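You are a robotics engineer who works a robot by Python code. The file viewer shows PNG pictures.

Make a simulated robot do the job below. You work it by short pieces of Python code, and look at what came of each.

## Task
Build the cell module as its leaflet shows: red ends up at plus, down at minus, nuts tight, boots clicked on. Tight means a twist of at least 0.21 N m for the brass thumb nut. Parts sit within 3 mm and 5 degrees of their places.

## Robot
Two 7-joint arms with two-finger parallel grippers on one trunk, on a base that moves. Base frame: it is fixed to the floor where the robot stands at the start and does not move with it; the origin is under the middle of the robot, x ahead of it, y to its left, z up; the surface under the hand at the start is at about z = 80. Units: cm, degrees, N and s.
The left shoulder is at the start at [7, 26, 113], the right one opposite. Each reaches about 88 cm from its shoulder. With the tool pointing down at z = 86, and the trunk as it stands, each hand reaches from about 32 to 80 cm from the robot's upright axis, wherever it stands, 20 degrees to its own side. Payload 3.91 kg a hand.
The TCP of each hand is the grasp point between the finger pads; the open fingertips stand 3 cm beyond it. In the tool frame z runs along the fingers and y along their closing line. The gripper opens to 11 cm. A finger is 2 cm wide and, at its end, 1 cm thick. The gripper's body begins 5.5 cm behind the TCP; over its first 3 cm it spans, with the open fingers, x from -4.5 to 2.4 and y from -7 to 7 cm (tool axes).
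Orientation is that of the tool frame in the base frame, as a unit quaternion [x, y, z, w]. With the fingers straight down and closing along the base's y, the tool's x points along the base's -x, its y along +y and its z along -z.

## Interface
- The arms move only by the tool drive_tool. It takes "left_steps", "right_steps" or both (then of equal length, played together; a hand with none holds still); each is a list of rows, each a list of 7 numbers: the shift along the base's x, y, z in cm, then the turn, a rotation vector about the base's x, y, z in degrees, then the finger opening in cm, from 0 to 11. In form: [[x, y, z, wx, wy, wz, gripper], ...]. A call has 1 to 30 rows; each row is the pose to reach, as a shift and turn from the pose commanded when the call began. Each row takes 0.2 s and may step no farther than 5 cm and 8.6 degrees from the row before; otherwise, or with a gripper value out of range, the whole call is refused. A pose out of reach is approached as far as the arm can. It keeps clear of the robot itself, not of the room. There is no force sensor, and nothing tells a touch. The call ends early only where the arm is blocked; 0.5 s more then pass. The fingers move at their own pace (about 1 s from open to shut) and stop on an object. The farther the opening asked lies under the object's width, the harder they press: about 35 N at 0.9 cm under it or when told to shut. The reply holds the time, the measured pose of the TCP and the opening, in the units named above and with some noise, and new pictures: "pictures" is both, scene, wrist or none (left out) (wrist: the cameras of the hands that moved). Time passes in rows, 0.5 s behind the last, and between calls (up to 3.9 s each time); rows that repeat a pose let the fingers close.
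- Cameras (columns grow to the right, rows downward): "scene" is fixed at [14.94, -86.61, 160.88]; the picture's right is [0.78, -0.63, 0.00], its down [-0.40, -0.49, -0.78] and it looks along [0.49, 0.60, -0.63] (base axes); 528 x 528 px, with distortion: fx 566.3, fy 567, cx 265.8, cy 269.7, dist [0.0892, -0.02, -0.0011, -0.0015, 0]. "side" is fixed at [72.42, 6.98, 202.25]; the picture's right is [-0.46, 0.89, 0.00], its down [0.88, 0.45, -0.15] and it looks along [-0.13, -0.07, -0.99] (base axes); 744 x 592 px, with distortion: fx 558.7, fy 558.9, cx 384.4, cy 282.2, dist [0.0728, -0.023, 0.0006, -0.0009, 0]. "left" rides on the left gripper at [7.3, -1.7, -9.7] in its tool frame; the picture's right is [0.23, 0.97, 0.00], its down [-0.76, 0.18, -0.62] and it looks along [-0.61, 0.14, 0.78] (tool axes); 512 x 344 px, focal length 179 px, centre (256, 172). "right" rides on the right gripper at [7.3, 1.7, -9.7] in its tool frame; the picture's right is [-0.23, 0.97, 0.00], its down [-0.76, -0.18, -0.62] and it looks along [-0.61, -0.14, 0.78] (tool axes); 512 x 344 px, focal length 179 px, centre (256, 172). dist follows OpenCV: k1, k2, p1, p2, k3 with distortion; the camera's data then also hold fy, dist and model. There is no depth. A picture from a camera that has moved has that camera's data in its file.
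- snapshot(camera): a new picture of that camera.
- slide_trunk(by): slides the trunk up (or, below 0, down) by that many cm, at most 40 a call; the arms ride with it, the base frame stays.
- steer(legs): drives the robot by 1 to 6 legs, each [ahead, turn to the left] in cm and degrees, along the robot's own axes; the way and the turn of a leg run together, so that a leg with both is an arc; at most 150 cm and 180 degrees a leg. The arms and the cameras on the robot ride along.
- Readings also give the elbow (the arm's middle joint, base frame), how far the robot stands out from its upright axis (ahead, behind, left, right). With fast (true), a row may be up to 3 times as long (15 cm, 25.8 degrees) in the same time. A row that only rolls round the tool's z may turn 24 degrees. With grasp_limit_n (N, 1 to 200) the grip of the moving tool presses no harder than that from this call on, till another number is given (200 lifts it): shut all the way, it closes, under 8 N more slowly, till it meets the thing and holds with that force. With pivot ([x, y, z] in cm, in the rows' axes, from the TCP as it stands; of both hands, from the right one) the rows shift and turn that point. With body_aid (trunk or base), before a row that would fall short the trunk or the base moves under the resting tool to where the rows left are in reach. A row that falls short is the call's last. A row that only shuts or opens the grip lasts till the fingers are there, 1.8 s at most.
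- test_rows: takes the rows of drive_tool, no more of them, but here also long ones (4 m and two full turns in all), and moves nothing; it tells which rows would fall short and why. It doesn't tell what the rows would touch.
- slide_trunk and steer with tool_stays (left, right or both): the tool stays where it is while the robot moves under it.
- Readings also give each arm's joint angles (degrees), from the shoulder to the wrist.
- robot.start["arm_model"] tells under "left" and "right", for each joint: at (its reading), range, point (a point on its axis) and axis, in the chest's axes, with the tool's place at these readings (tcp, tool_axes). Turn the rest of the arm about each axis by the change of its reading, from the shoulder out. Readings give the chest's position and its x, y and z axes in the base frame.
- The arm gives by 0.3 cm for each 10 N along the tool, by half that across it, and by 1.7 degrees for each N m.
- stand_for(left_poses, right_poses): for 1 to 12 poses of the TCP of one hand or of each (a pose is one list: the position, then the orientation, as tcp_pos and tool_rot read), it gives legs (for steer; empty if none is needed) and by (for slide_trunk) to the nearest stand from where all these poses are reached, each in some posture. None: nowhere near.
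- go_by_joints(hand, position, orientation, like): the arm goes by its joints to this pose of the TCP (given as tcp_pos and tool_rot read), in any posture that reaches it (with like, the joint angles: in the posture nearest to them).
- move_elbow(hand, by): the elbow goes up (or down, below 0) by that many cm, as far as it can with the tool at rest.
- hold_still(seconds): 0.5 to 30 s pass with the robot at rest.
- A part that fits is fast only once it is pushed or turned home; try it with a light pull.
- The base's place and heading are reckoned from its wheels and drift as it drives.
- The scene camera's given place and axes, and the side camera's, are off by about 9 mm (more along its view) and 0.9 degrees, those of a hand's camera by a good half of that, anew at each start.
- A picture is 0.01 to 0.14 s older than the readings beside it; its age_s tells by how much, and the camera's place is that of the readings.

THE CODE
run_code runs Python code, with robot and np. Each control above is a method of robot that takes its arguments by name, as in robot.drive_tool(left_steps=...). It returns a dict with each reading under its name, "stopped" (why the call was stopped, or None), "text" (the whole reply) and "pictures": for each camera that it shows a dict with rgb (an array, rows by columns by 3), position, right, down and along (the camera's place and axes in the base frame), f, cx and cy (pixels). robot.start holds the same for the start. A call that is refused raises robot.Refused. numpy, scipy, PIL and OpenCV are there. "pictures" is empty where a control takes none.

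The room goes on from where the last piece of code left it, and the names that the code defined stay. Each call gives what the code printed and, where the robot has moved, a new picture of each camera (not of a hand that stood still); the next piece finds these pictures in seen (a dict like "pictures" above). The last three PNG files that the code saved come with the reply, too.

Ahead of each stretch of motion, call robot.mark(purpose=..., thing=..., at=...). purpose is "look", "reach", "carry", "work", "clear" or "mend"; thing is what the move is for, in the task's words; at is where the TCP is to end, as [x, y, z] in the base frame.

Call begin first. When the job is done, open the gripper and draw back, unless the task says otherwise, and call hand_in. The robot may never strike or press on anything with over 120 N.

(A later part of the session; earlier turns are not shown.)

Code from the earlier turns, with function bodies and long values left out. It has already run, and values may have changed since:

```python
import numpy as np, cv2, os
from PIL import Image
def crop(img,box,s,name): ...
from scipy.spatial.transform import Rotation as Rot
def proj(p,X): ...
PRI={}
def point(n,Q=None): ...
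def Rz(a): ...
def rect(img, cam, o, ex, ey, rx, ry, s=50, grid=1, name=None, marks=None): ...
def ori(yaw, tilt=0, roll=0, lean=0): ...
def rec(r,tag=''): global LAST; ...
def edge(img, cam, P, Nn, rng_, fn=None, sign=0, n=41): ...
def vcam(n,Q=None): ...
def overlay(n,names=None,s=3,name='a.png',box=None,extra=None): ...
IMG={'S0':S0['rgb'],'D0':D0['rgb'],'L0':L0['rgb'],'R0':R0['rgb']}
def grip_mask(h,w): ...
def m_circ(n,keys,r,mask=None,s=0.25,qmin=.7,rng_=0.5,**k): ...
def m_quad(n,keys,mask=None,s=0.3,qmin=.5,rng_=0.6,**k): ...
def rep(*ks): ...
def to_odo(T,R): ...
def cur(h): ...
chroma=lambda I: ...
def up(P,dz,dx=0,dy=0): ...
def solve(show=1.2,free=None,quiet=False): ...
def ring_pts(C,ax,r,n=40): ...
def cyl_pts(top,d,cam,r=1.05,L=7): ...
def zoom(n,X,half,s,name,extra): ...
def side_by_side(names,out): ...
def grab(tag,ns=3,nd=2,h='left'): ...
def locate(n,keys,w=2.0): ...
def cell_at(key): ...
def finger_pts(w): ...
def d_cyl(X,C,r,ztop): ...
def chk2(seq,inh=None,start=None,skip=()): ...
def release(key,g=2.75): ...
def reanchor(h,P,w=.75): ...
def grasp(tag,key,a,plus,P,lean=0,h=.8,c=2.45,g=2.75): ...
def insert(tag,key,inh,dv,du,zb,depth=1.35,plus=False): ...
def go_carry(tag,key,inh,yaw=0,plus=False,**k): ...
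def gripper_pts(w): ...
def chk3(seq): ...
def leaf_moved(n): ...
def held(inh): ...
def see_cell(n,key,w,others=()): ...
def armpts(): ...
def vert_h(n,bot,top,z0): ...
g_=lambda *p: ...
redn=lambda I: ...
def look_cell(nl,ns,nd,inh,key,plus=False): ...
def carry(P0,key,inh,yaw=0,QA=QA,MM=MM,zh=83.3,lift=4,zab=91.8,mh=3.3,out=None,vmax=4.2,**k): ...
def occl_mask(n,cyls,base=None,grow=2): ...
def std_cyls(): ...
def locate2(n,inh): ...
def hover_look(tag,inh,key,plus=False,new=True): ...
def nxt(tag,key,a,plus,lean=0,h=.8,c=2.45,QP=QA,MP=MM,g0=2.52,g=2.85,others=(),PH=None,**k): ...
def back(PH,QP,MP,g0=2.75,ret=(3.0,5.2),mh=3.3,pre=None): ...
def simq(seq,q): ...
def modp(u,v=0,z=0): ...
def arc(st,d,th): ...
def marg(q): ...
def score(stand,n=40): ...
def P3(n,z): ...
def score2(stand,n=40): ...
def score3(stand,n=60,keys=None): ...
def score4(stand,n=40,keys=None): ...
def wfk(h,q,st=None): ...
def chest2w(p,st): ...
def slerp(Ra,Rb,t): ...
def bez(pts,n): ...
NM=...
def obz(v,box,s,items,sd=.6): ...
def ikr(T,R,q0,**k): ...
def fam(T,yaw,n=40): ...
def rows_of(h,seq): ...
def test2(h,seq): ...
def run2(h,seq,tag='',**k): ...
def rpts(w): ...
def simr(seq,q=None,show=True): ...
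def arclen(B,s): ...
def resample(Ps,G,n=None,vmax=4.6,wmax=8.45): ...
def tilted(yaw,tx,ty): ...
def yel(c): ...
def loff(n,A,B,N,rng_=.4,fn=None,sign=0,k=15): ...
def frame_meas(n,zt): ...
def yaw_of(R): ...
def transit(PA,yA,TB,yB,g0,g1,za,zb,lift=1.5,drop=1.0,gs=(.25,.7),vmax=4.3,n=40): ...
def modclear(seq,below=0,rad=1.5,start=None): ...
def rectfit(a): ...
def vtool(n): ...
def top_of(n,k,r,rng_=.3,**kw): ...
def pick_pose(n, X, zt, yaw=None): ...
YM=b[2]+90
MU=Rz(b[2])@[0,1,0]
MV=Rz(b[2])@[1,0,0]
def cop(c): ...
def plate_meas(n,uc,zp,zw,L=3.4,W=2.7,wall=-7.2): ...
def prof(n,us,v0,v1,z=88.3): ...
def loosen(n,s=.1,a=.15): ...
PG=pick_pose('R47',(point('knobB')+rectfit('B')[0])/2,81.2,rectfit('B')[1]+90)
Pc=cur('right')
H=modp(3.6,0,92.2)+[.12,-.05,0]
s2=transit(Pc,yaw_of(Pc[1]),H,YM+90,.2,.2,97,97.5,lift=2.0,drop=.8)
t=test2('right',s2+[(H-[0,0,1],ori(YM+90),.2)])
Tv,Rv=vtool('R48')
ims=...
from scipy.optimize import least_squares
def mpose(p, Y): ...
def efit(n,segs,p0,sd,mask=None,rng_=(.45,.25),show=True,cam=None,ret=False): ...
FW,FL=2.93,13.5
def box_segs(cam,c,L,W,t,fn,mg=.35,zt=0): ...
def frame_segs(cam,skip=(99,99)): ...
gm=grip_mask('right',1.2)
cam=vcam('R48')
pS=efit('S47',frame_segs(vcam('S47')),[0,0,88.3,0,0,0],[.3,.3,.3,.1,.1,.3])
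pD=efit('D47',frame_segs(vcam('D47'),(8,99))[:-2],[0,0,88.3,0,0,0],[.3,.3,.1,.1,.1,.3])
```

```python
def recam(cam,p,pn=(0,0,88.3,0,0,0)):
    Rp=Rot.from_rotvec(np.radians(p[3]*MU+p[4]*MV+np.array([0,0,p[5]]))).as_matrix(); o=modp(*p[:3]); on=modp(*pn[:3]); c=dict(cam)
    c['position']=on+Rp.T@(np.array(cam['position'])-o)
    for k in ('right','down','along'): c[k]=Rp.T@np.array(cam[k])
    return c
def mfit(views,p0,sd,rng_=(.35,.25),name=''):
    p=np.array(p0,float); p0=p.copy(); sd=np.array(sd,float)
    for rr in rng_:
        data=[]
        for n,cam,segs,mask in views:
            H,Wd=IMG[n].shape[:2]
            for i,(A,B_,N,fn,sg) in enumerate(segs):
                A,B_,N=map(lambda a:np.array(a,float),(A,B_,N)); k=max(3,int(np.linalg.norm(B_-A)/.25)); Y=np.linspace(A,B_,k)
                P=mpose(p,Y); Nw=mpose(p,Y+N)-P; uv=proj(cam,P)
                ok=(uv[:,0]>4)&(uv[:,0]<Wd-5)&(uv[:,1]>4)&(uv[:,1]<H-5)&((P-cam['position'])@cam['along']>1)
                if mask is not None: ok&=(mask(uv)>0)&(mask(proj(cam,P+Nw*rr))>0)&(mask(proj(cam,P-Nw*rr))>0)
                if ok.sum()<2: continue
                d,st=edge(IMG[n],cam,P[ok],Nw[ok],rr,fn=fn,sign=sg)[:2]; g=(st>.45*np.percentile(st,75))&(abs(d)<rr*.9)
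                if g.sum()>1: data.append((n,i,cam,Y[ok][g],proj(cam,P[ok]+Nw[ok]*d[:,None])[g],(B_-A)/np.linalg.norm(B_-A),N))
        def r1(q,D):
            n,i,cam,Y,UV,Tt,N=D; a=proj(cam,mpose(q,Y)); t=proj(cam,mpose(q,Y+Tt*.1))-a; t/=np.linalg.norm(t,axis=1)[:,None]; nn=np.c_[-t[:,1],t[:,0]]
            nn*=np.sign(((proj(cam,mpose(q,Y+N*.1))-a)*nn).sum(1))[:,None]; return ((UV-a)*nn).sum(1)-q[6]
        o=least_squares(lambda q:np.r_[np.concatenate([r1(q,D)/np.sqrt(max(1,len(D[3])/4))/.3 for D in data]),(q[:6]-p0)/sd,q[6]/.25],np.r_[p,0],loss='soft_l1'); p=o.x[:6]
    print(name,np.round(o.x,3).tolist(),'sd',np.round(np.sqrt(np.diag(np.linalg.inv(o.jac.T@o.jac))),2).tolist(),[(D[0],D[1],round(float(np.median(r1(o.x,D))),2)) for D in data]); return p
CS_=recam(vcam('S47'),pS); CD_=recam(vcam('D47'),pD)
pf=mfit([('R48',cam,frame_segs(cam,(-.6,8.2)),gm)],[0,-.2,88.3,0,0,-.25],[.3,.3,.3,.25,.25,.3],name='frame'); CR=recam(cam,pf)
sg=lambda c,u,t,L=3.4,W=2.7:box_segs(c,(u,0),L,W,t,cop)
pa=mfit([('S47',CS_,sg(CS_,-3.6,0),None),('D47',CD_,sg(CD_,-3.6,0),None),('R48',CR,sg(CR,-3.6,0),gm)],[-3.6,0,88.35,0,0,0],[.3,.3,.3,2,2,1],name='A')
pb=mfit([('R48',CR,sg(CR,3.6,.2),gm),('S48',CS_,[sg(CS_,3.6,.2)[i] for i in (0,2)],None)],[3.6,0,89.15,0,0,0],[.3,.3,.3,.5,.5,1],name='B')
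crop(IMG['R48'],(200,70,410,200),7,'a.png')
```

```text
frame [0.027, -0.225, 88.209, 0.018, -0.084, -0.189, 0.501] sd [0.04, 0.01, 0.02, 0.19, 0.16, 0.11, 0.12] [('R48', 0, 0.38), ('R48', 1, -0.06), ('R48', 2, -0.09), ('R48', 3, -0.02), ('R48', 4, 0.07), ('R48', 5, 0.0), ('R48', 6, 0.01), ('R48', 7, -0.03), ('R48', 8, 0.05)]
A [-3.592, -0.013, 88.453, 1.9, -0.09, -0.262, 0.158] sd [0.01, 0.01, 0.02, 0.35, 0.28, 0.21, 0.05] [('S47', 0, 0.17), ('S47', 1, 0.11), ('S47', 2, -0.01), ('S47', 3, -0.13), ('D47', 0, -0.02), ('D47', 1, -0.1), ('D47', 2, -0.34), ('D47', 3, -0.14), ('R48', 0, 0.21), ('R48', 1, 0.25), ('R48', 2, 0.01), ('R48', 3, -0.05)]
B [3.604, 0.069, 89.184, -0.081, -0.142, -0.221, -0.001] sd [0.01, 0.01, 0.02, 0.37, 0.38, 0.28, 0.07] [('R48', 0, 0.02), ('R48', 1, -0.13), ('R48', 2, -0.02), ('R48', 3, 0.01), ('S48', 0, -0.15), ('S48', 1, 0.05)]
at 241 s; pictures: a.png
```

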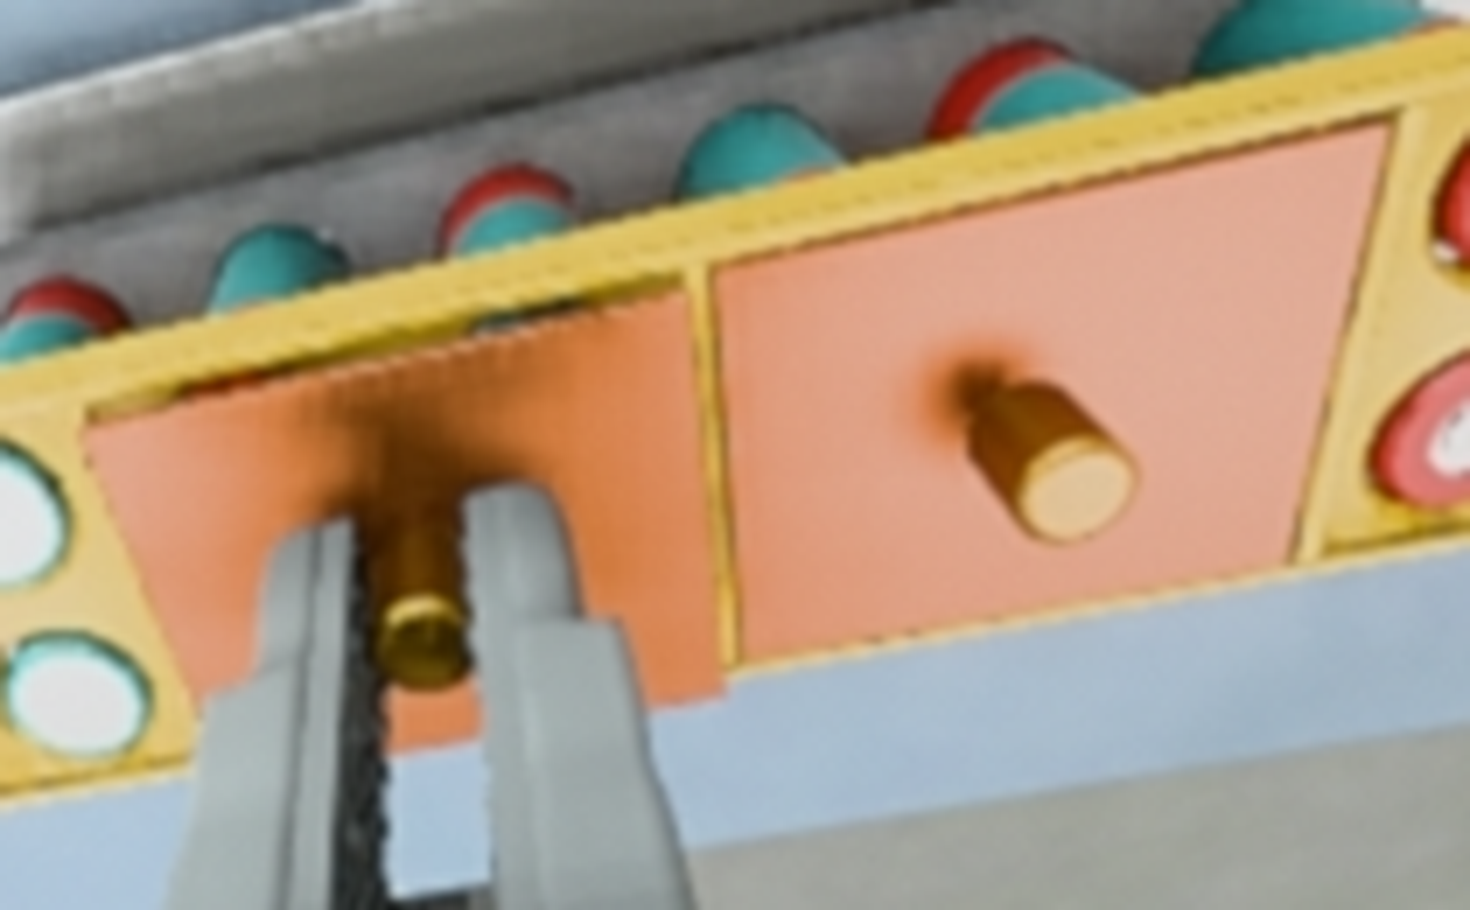

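```python
Pc=cur('right'); Pa=(Pc[0]-.075*MV-.015*MU,Rz(.2)@Pc[1])
run2('right',[up(Pa,dz)+(.2,) for dz in (-.2,-.45,-.7,-.95,-1.12)],'set B')
grab('49',8,4,'right'); cam=vcam('R49')
pf=mfit([('R49',cam,frame_segs(cam,(-.6,8.2)),gm)],[0,-.2,88.3,0,0,-.25],[.3,.3,.3,.25,.25,.3],name='frame'); CR=recam(cam,pf)
pb=mfit([('R49',CR,sg(CR,3.6,0),gm),('S49',CS_,[sg(CS_,3.6,0)[i] for i in (0,2)],None)],[3.6,0,88.4,0,0,0],[.3,.3,.3,.5,.5,1],name='B')
crop(IMG['R49'],(200,70,410,200),7,'a.png'); crop(IMG['S49'],(135,255,235,355),9,'b.png')
```

```text
set B t 242.1 n 5 err [-0.09  0.13  0.43] [-0.12 -0.11  0.01] grip 1.19 q [90, 56, -124, 132, -64, -22, 4] chest z 129.99
frame [0.045, -0.16, 88.302, -0.012, -0.086, -0.044, 0.573] sd [0.04, 0.01, 0.02, 0.19, 0.16, 0.12, 0.12] [('R49', 0, 0.4), ('R49', 1, -0.05), ('R49', 2, -0.09), ('R49', 3, 0.01), ('R49', 4, 0.08), ('R49', 5, 0.08), ('R49', 6, -0.01), ('R49', 7, -0.09), ('R49', 8, 0.09)]
B [3.667, 0.039, 88.47, 0.342, -1.392, 0.36, 0.247] sd [0.01, 0.01, 0.02, 0.44, 0.5, 0.28, 0.08] [('R49', 0, 0.04), ('R49', 1, 0.09), ('R49', 2, -0.01), ('R49', 3, -0.07), ('S49', 0, 0.14), ('S49', 1, -0.17)]
at 242 s; pictures: scene, right, side, a.png, b.png
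```

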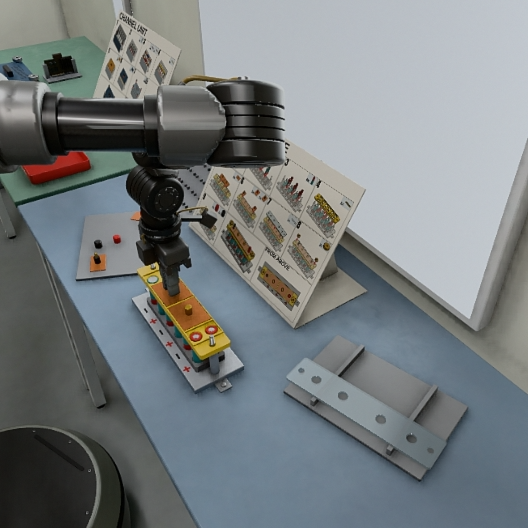

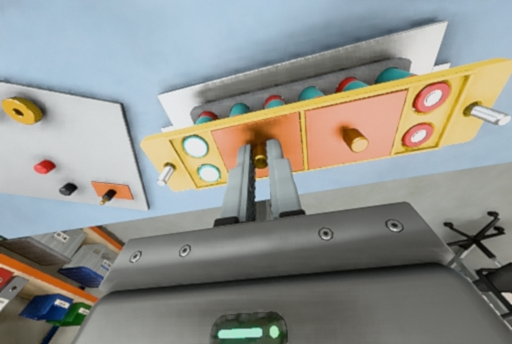

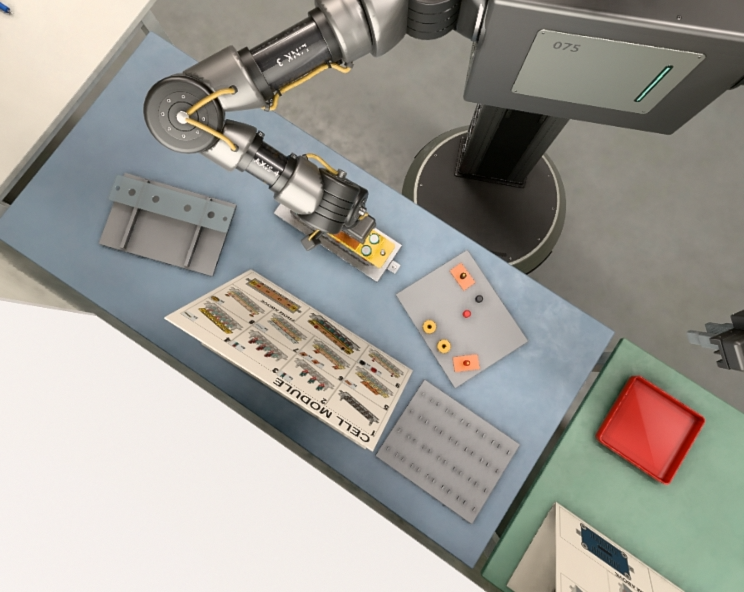

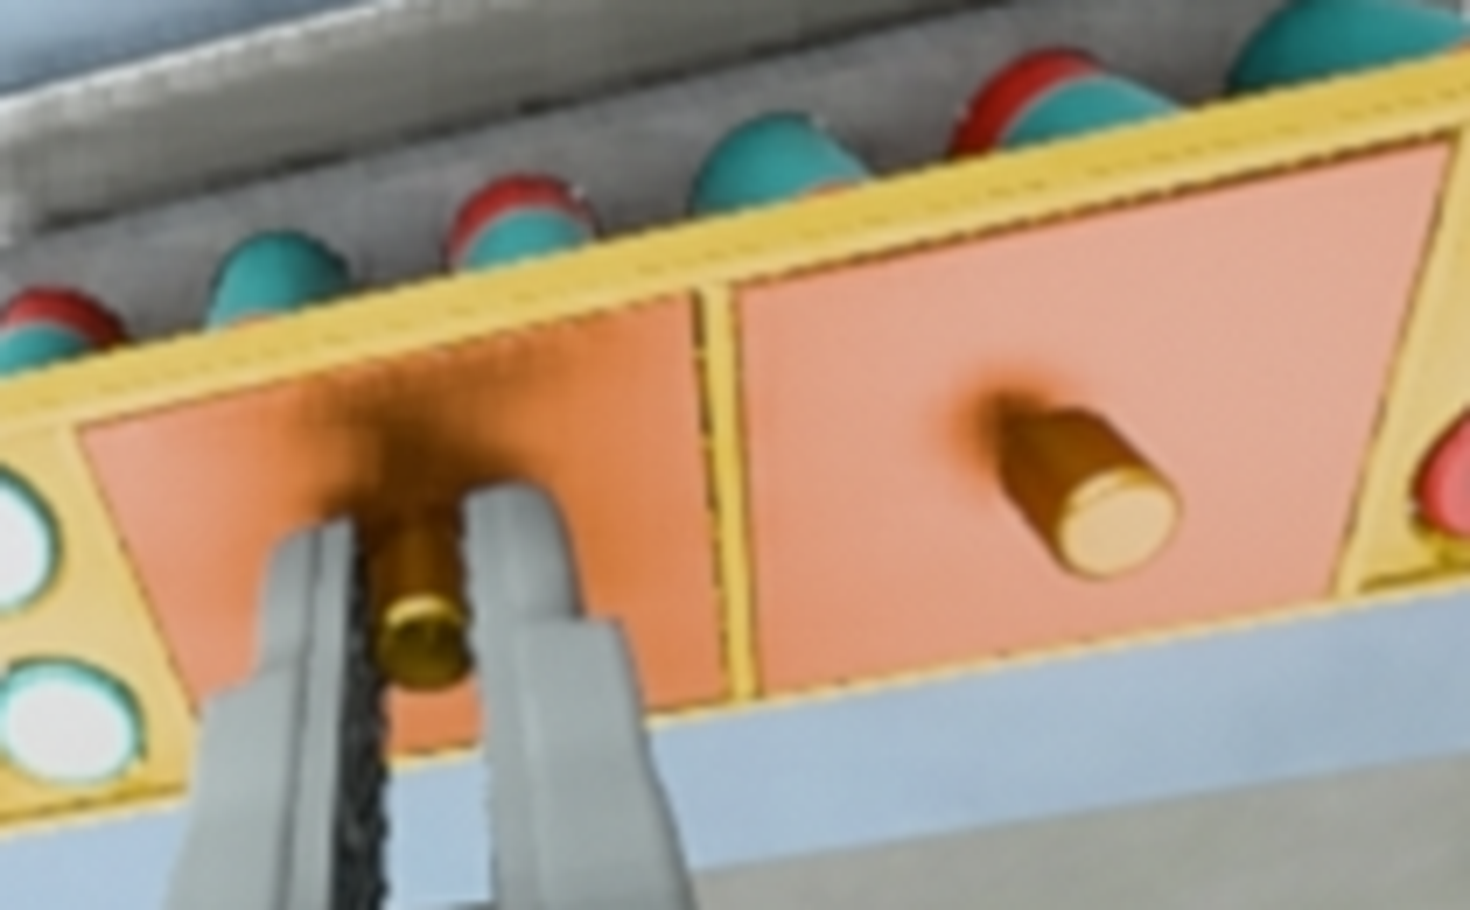

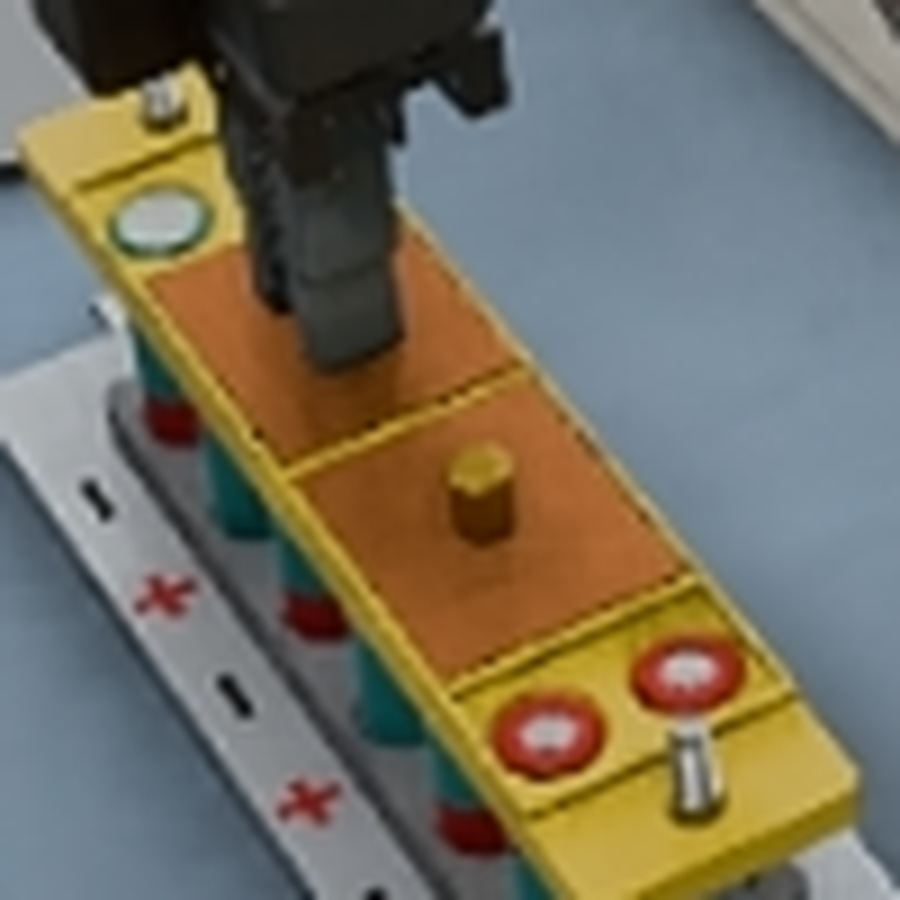

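```python
Pa=up(cur('right'),.35); yK=rectfit('K')[1]+180; HK=np.r_[rectfit('K')[0][:2],87.3]+[.1,-.1,0]
s1=[Pa+(.2,),Pa+(2.3,)]
s2=transit(Pa,yaw_of(Pa[1])%360,HK,yK,2.3,2.9,97,94.5,lift=2.2,gs=(.3,.8))
print(len(s2)); modclear(s2,rad=2.2,start=Pa); simr(s2); t=test2('right',s1+s2+[(HK-[0,0,3.2],ori(yK),2.8)]); print(t); assert 'every row' in t
print(np.round([s[0] for s in s2],1))
robot.mark(purpose='clear',thing='second bridge plate',at=[float(x) for x in to_odo(*Pa)[0]])
run2('right',s1,'open B')
robot.mark(purpose='reach',thing='black terminal plate',at=[float(x) for x in to_odo(HK-[0,0,3.1],ori(yK))[0]])
run2('right',s2,'to term K')
grab('50',8,4,'right'); loosen('R50')
overlay('R50',NM,s=2.6,name='a.png'); crop(IMG['S50'],(130,250,260,400),7,'b.png')
```

```text
13
clear [0.3 1.9 3.8 2.8 2.6 2.5 3.3 4.8 6.8 8.6 6.8 4.6 3.4]
q end [  83.   10. -118.  113.  -65.  -18.  -34.] min [  83.   10. -123.  113.  -69.  -20.  -34.] max [  96.   57. -116.  138.  -65.  -14.    8.] err 0.00 hand-leaf 18.5 arm-leaf 28.2 wb 33.5
every row is in reach
[[ 51.4 -12.8  92.8]
 [ 51.3 -12.1  95. ]
 [ 51.   -9.7  95.9]
 [ 50.5  -6.7  96. ]
 [ 50.1  -3.7  95.9]
 [ 49.7  -0.8  95.6]
 [ 49.2   2.2  95.1]
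 [ 48.8   5.1  94.5]
 [ 48.4   8.   93.7]
 [ 48.   10.7  92.4]
 [ 47.8  12.4  90.7]
 [ 47.7  12.9  88.5]
 [ 47.7  12.9  87.3]]
open B t 243.4 n 2 err [-0.12  0.08  0.13] [-0.12 -0.11  0.01] grip 2.32 q [90, 56, -124, 132, -64, -22, 4] chest z 130.02
to term K t 246.3 n 13 err [-0.17  0.18  0.03] [-0.2  -0.12 -0.12] grip 2.88 q [84, 9, -119, 114, -65, -17, -32] chest z 129.77
at 246 s; pictures: scene, right, side, a.png, b.png
```

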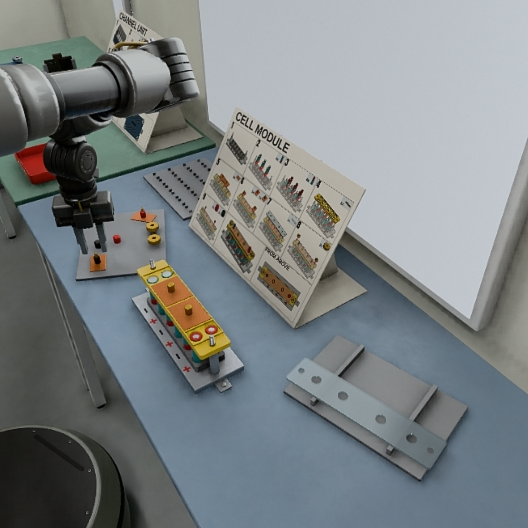

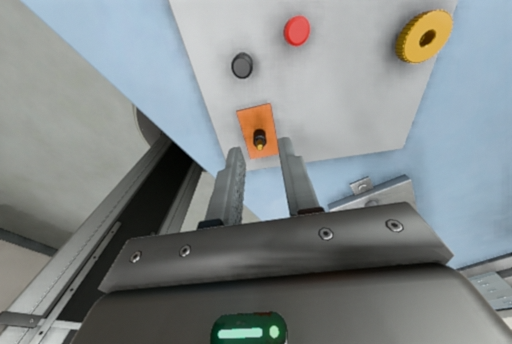

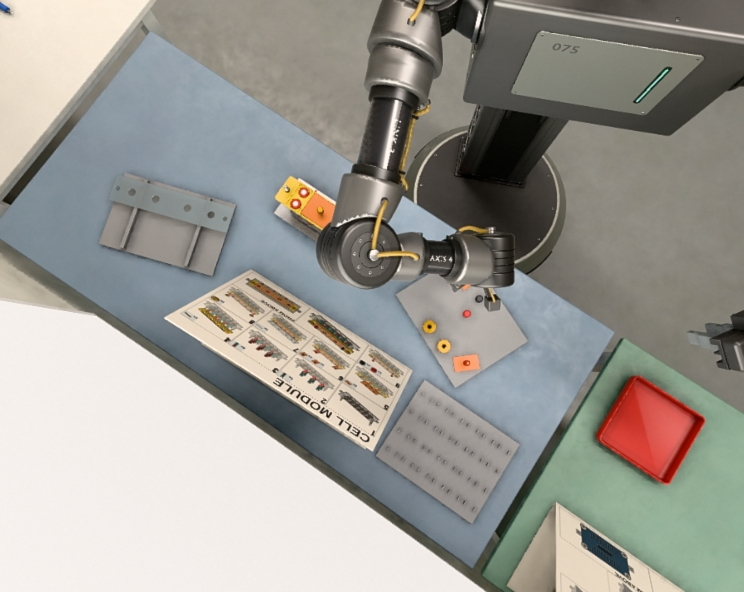

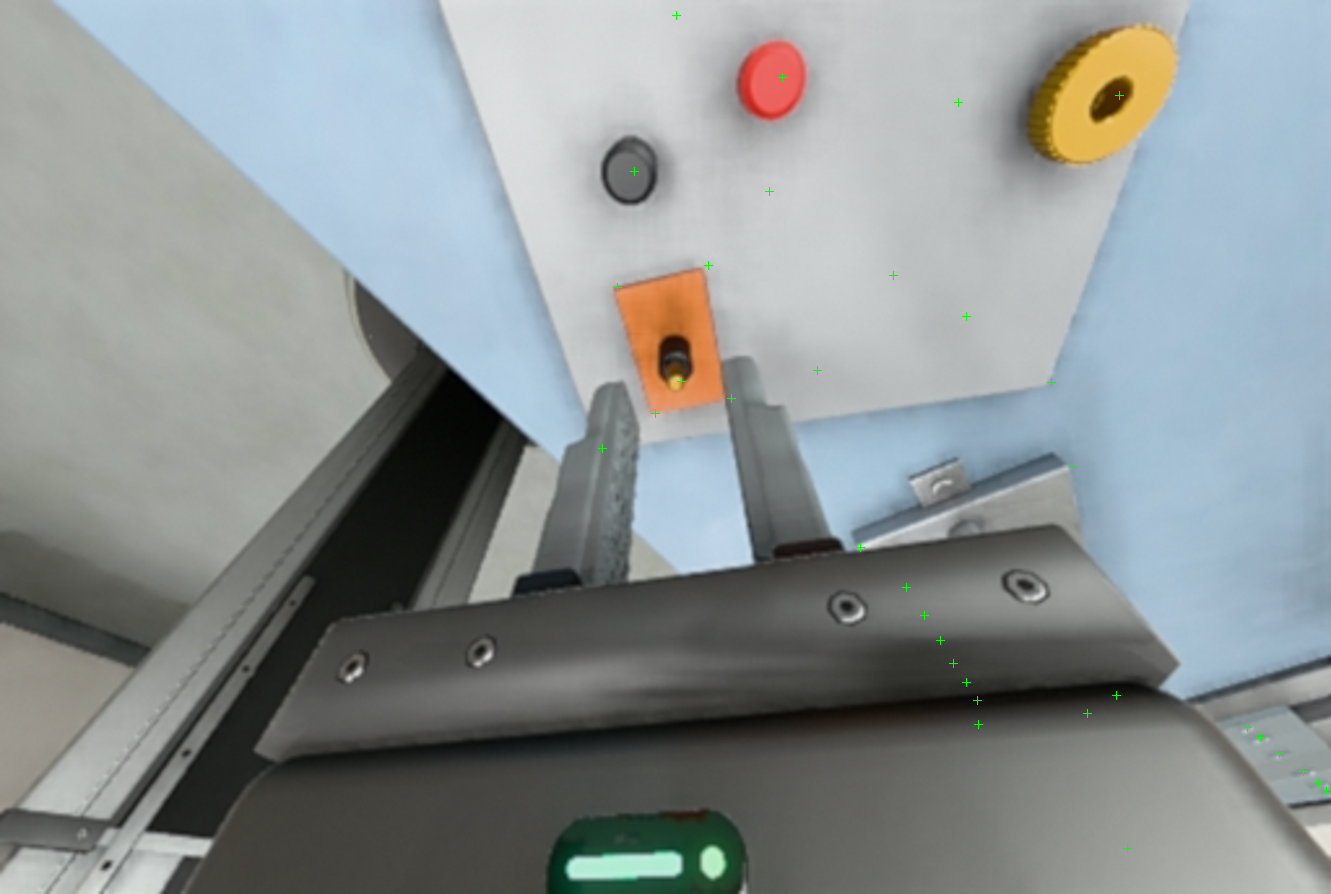

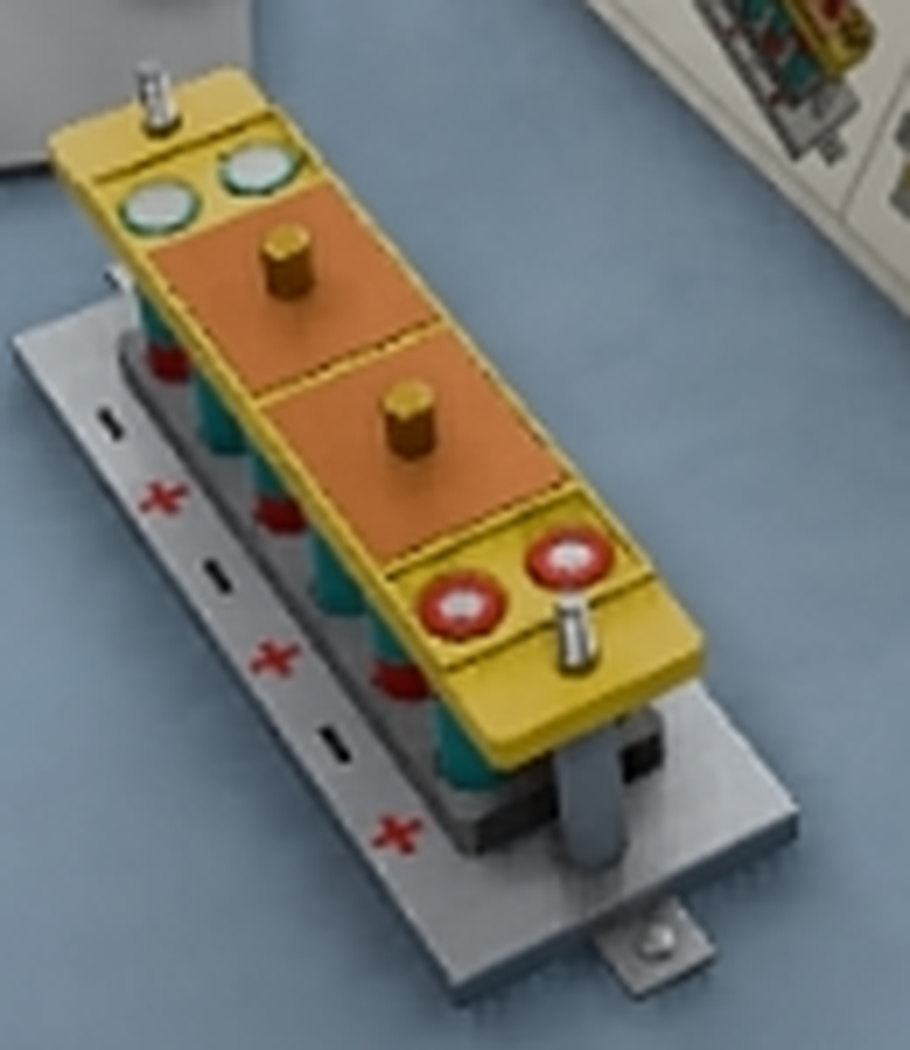

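```python
gm=grip_mask('right',2.9)
print(m_quad('R50',['pK%d'%i for i in range(4)],mask=gm,fn=chroma,rng_=.45))
print(m_circ('R50',['nutA'],.43,rng_=.3),m_circ('R50',['bootR','bootK'],.75,rng_=.3)); obz('R50',(0,0),2.6,{'tr1':(1052,384),'termK':(676,384)},.6)
solve(quiet=True); rep('od2','c_right','v_R50','zpl','zterm'); print(rectfit('K'),point('termK'),vtool('R50')[0])
PG=pick_pose('R50',(point('termK')+rectfit('K')[0])/2,81.2,rectfit('K')[1]+180)
assert np.linalg.norm((PG[0]-cur('right')[0])[:2])<.5
run2('right',[up(PG,1.8)+(2.7,),up(PG,.5)+(2.4,),PG+(2.4,),PG+(0.2,)],'grip K')
grab('50g',3,0,'right'); crop(IMG['R50g'],(185,70,385,200),7,'a.png')
Pc=cur('right'); H=modp(9,0,92.15)+[.16,-.08,0]
s2=transit(Pc,yaw_of(Pc[1])%360,H,YM+90-.2,.2,.2,97.5,99,lift=2.0,drop=.8)
print(len(s2)); modclear(s2,below=.5,rad=2.2); simr(s2); t=test2('right',s2+[(H-[0,0,1],ori(YM+90),.2)]); print(t); print(np.round([s[0] for s in s2],1))
```

```text
['pK0', 'pK2', 'pK3']
[('nutA', np.float64(0.46))] [('bootR', np.float64(0.78))]
od2 [0.1  0.59 0.16] [0.05 0.05 0.06]
c_right [-0.32 -0.43 -0.36  0.19  0.14  0.17] [0.03 0.04 0.05 0.06 0.05 0.05]
v_R50 [ 0.14 -0.03 -0.04 -0.02  0.05 -0.01] [0.06 0.06 0.05 0.13 0.12 0.12]
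zpl [80.96] [0.06]
zterm [83.46] [0.09]
(array([47.58, 13.02, 80.96]), np.float64(62.54022930822957), np.float64(5.393457977818171), np.float64(3.186493619176311)) [47.58 13.01 83.46] [47.65 13.02 87.31]
correction [-0.06 -0.   -3.19]
grip K t 247.8 n 4 err [-0.04  0.    0.09] [-0.2  -0.12 -0.38] grip 1.14 q [80, 9, -120, 110, -63, -20, -36] chest z 129.76
13
clear [0.1 1.8 4.2 6.9 9.5 8.4 6.9 4.9 4.1 3.4 1.8 0.5 0.2]
q end [  90.   47. -120.  131.  -67.  -19.   14.] min [  81.    9. -120.  112.  -71.  -19.  -35.] max [  97.   47. -113.  137.  -64.  -10.   19.] err 0.00 hand-leaf 17.9 arm-leaf 27.6 wb 33.4
every row is in reach
[[47.7 12.9 85.5]
 [47.7 12.8 87.9]
 [47.8 12.5 90.5]
 [48.  11.3 93.3]
 [48.5  9.2 95.5]
 [49.   6.6 96.8]
 [49.7  3.7 97.6]
 [50.3  0.7 97.9]
 [51.  -2.3 97.8]
 [51.6 -5.2 97.1]
 [52.  -6.9 95.5]
 [52.1 -7.5 93.3]
 [52.1 -7.5 92.2]]
at 248 s; pictures: scene, right, side, a.png
```

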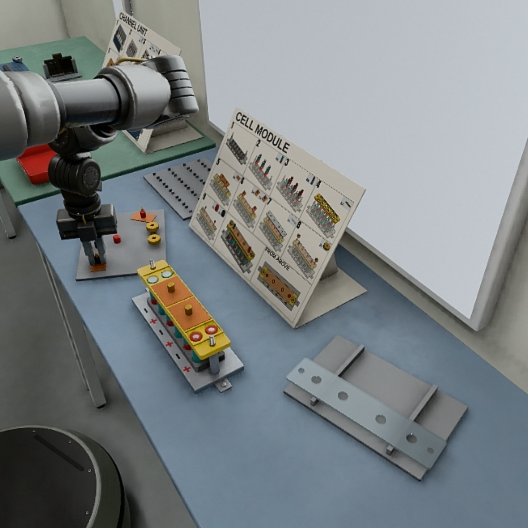

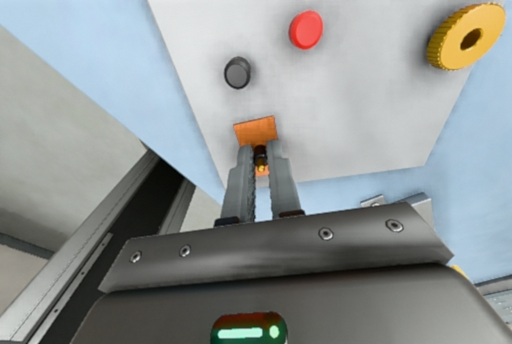

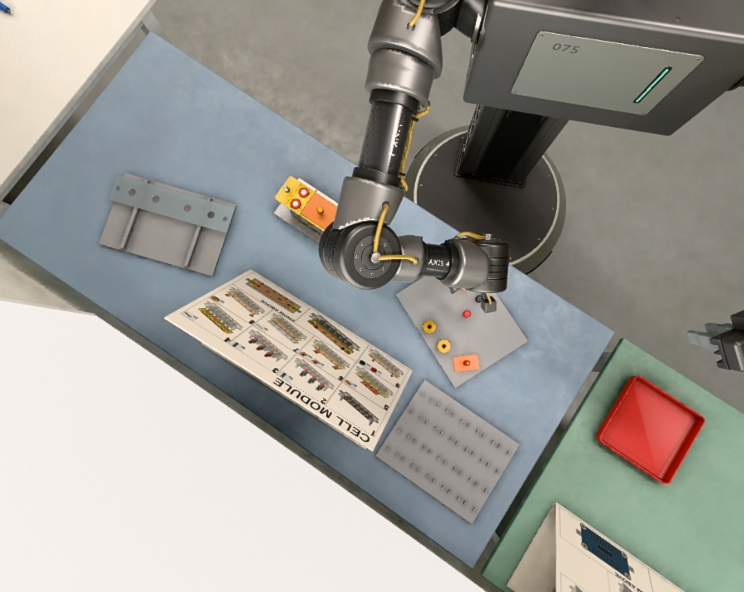

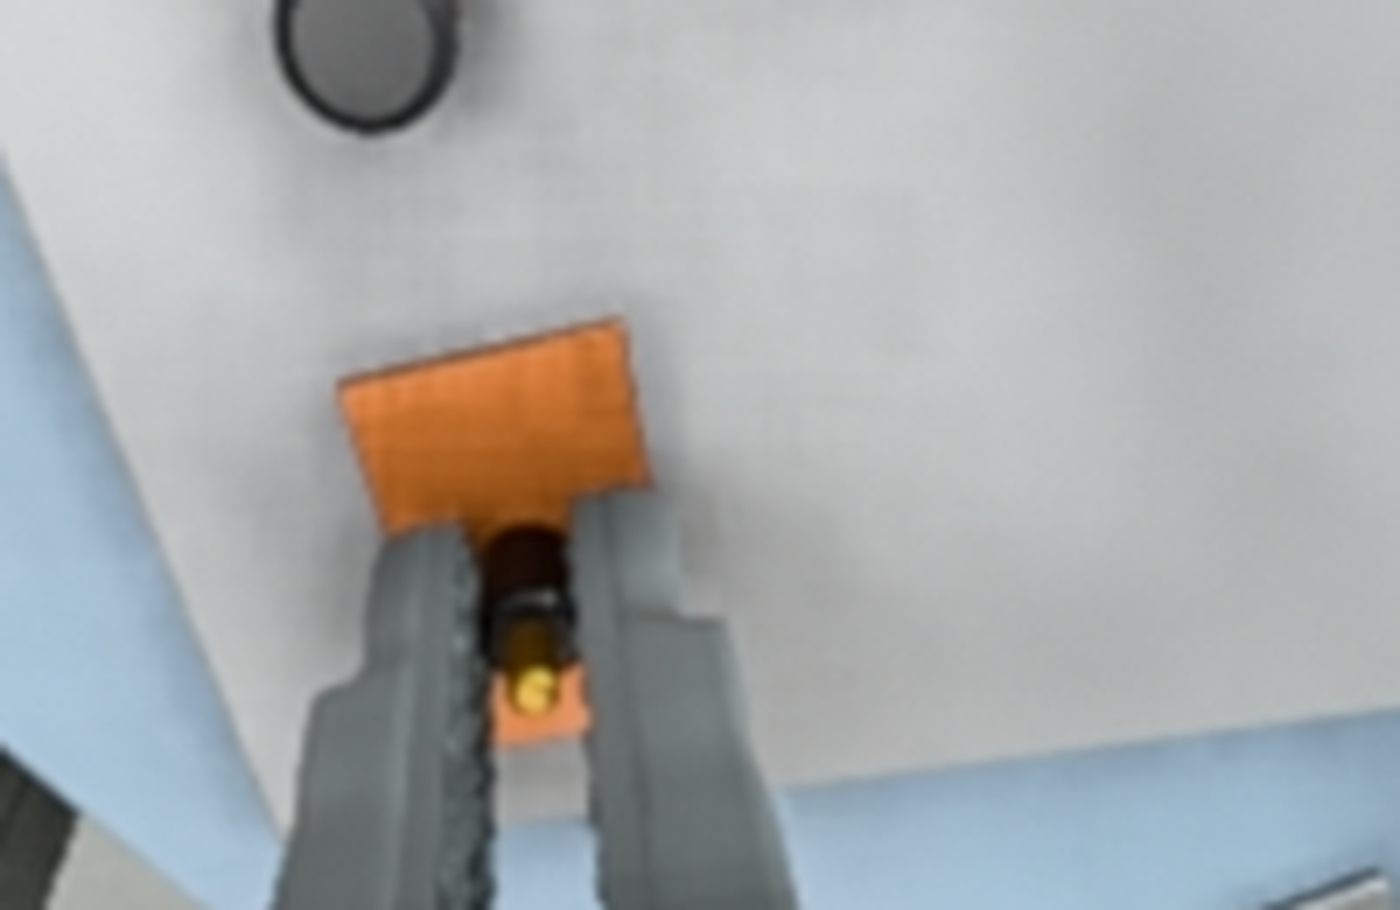

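```python
robot.mark(purpose='carry',thing='black terminal plate',at=[float(x) for x in to_odo(H-[0,0,.7],ori(YM))[0]])
run2('right',s2,'carry K')
grab('51',8,4,'right'); cam=vcam('R51'); gm=grip_mask('right',1.15); print(vtool('R51')[0])
pf=mfit([('R51',cam,frame_segs(cam,(5.8,13)),gm)],[0,-.2,88.3,0,0,-.25],[.3,.3,.3,.25,.25,.3],name='frame'); CR=recam(cam,pf)
pb=mfit([('R51',CR,sg(CR,9,.2,1.6),gm),('S51',CS_,[sg(CS_,9,.2,1.6)[i] for i in (0,)],None)],[9,0,89.05,0,0,0],[.3,.3,.2,.4,.4,1],name='K')
mfit([('R51',CR,sg(CR,3.6,0),gm)],[3.6,0,88.4,0,0,0],[.3,.3,.2,.2,.2,1],name='B')
crop(IMG['R51'],(170,70,380,200),7,'a.png'); crop(IMG['S51'],(125,240,225,340),9,'b.png')
ims=[rect(IMG['R51'],CR,modp(0,0,z),MU,MV,(5,14.5),(-3.6,3.6),s=80) for z in (88.3,pb[2])]; Image.fromarray(np.hstack(ims)).save('c.png')
```

```text
carry K t 250.9 n 13 err [-0.08  0.09  0.18] [-0.13 -0.22 -0.18] grip 1.14 q [90, 46, -121, 131, -66, -20, 14] chest z 130.14
[51.92 -7.36 92.14]
frame [-0.029, 0.011, 88.438, 0.073, 0.139, -0.1, 0.096] sd [0.04, 0.06, 0.11, 0.26, 0.24, 0.13, 0.26] [('R51', 0, 0.06), ('R51', 2, 0.05), ('R51', 5, 0.37), ('R51', 6, -0.11)]
K [9.048, 0.063, 88.913, 0.031, -0.062, -0.203, -0.492] sd [0.02, 0.02, 0.04, 0.4, 0.4, 0.58, 0.08] [('R51', 1, -0.01), ('R51', 2, -0.03), ('R51', 3, -0.02), ('S51', 0, 0.04)]
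B [3.713, -0.156, 88.113, 0.376, 0.103, -0.231, 0.512] sd [0.05, 0.09, 0.17, 0.5, 0.23, 0.28, 0.47] [('R51', 0, 0.23), ('R51', 1, 0.18), ('R51', 2, -0.13), ('R51', 3, -0.14)]
at 251 s; pictures: scene, right, side, a.png, b.png, c.png
```

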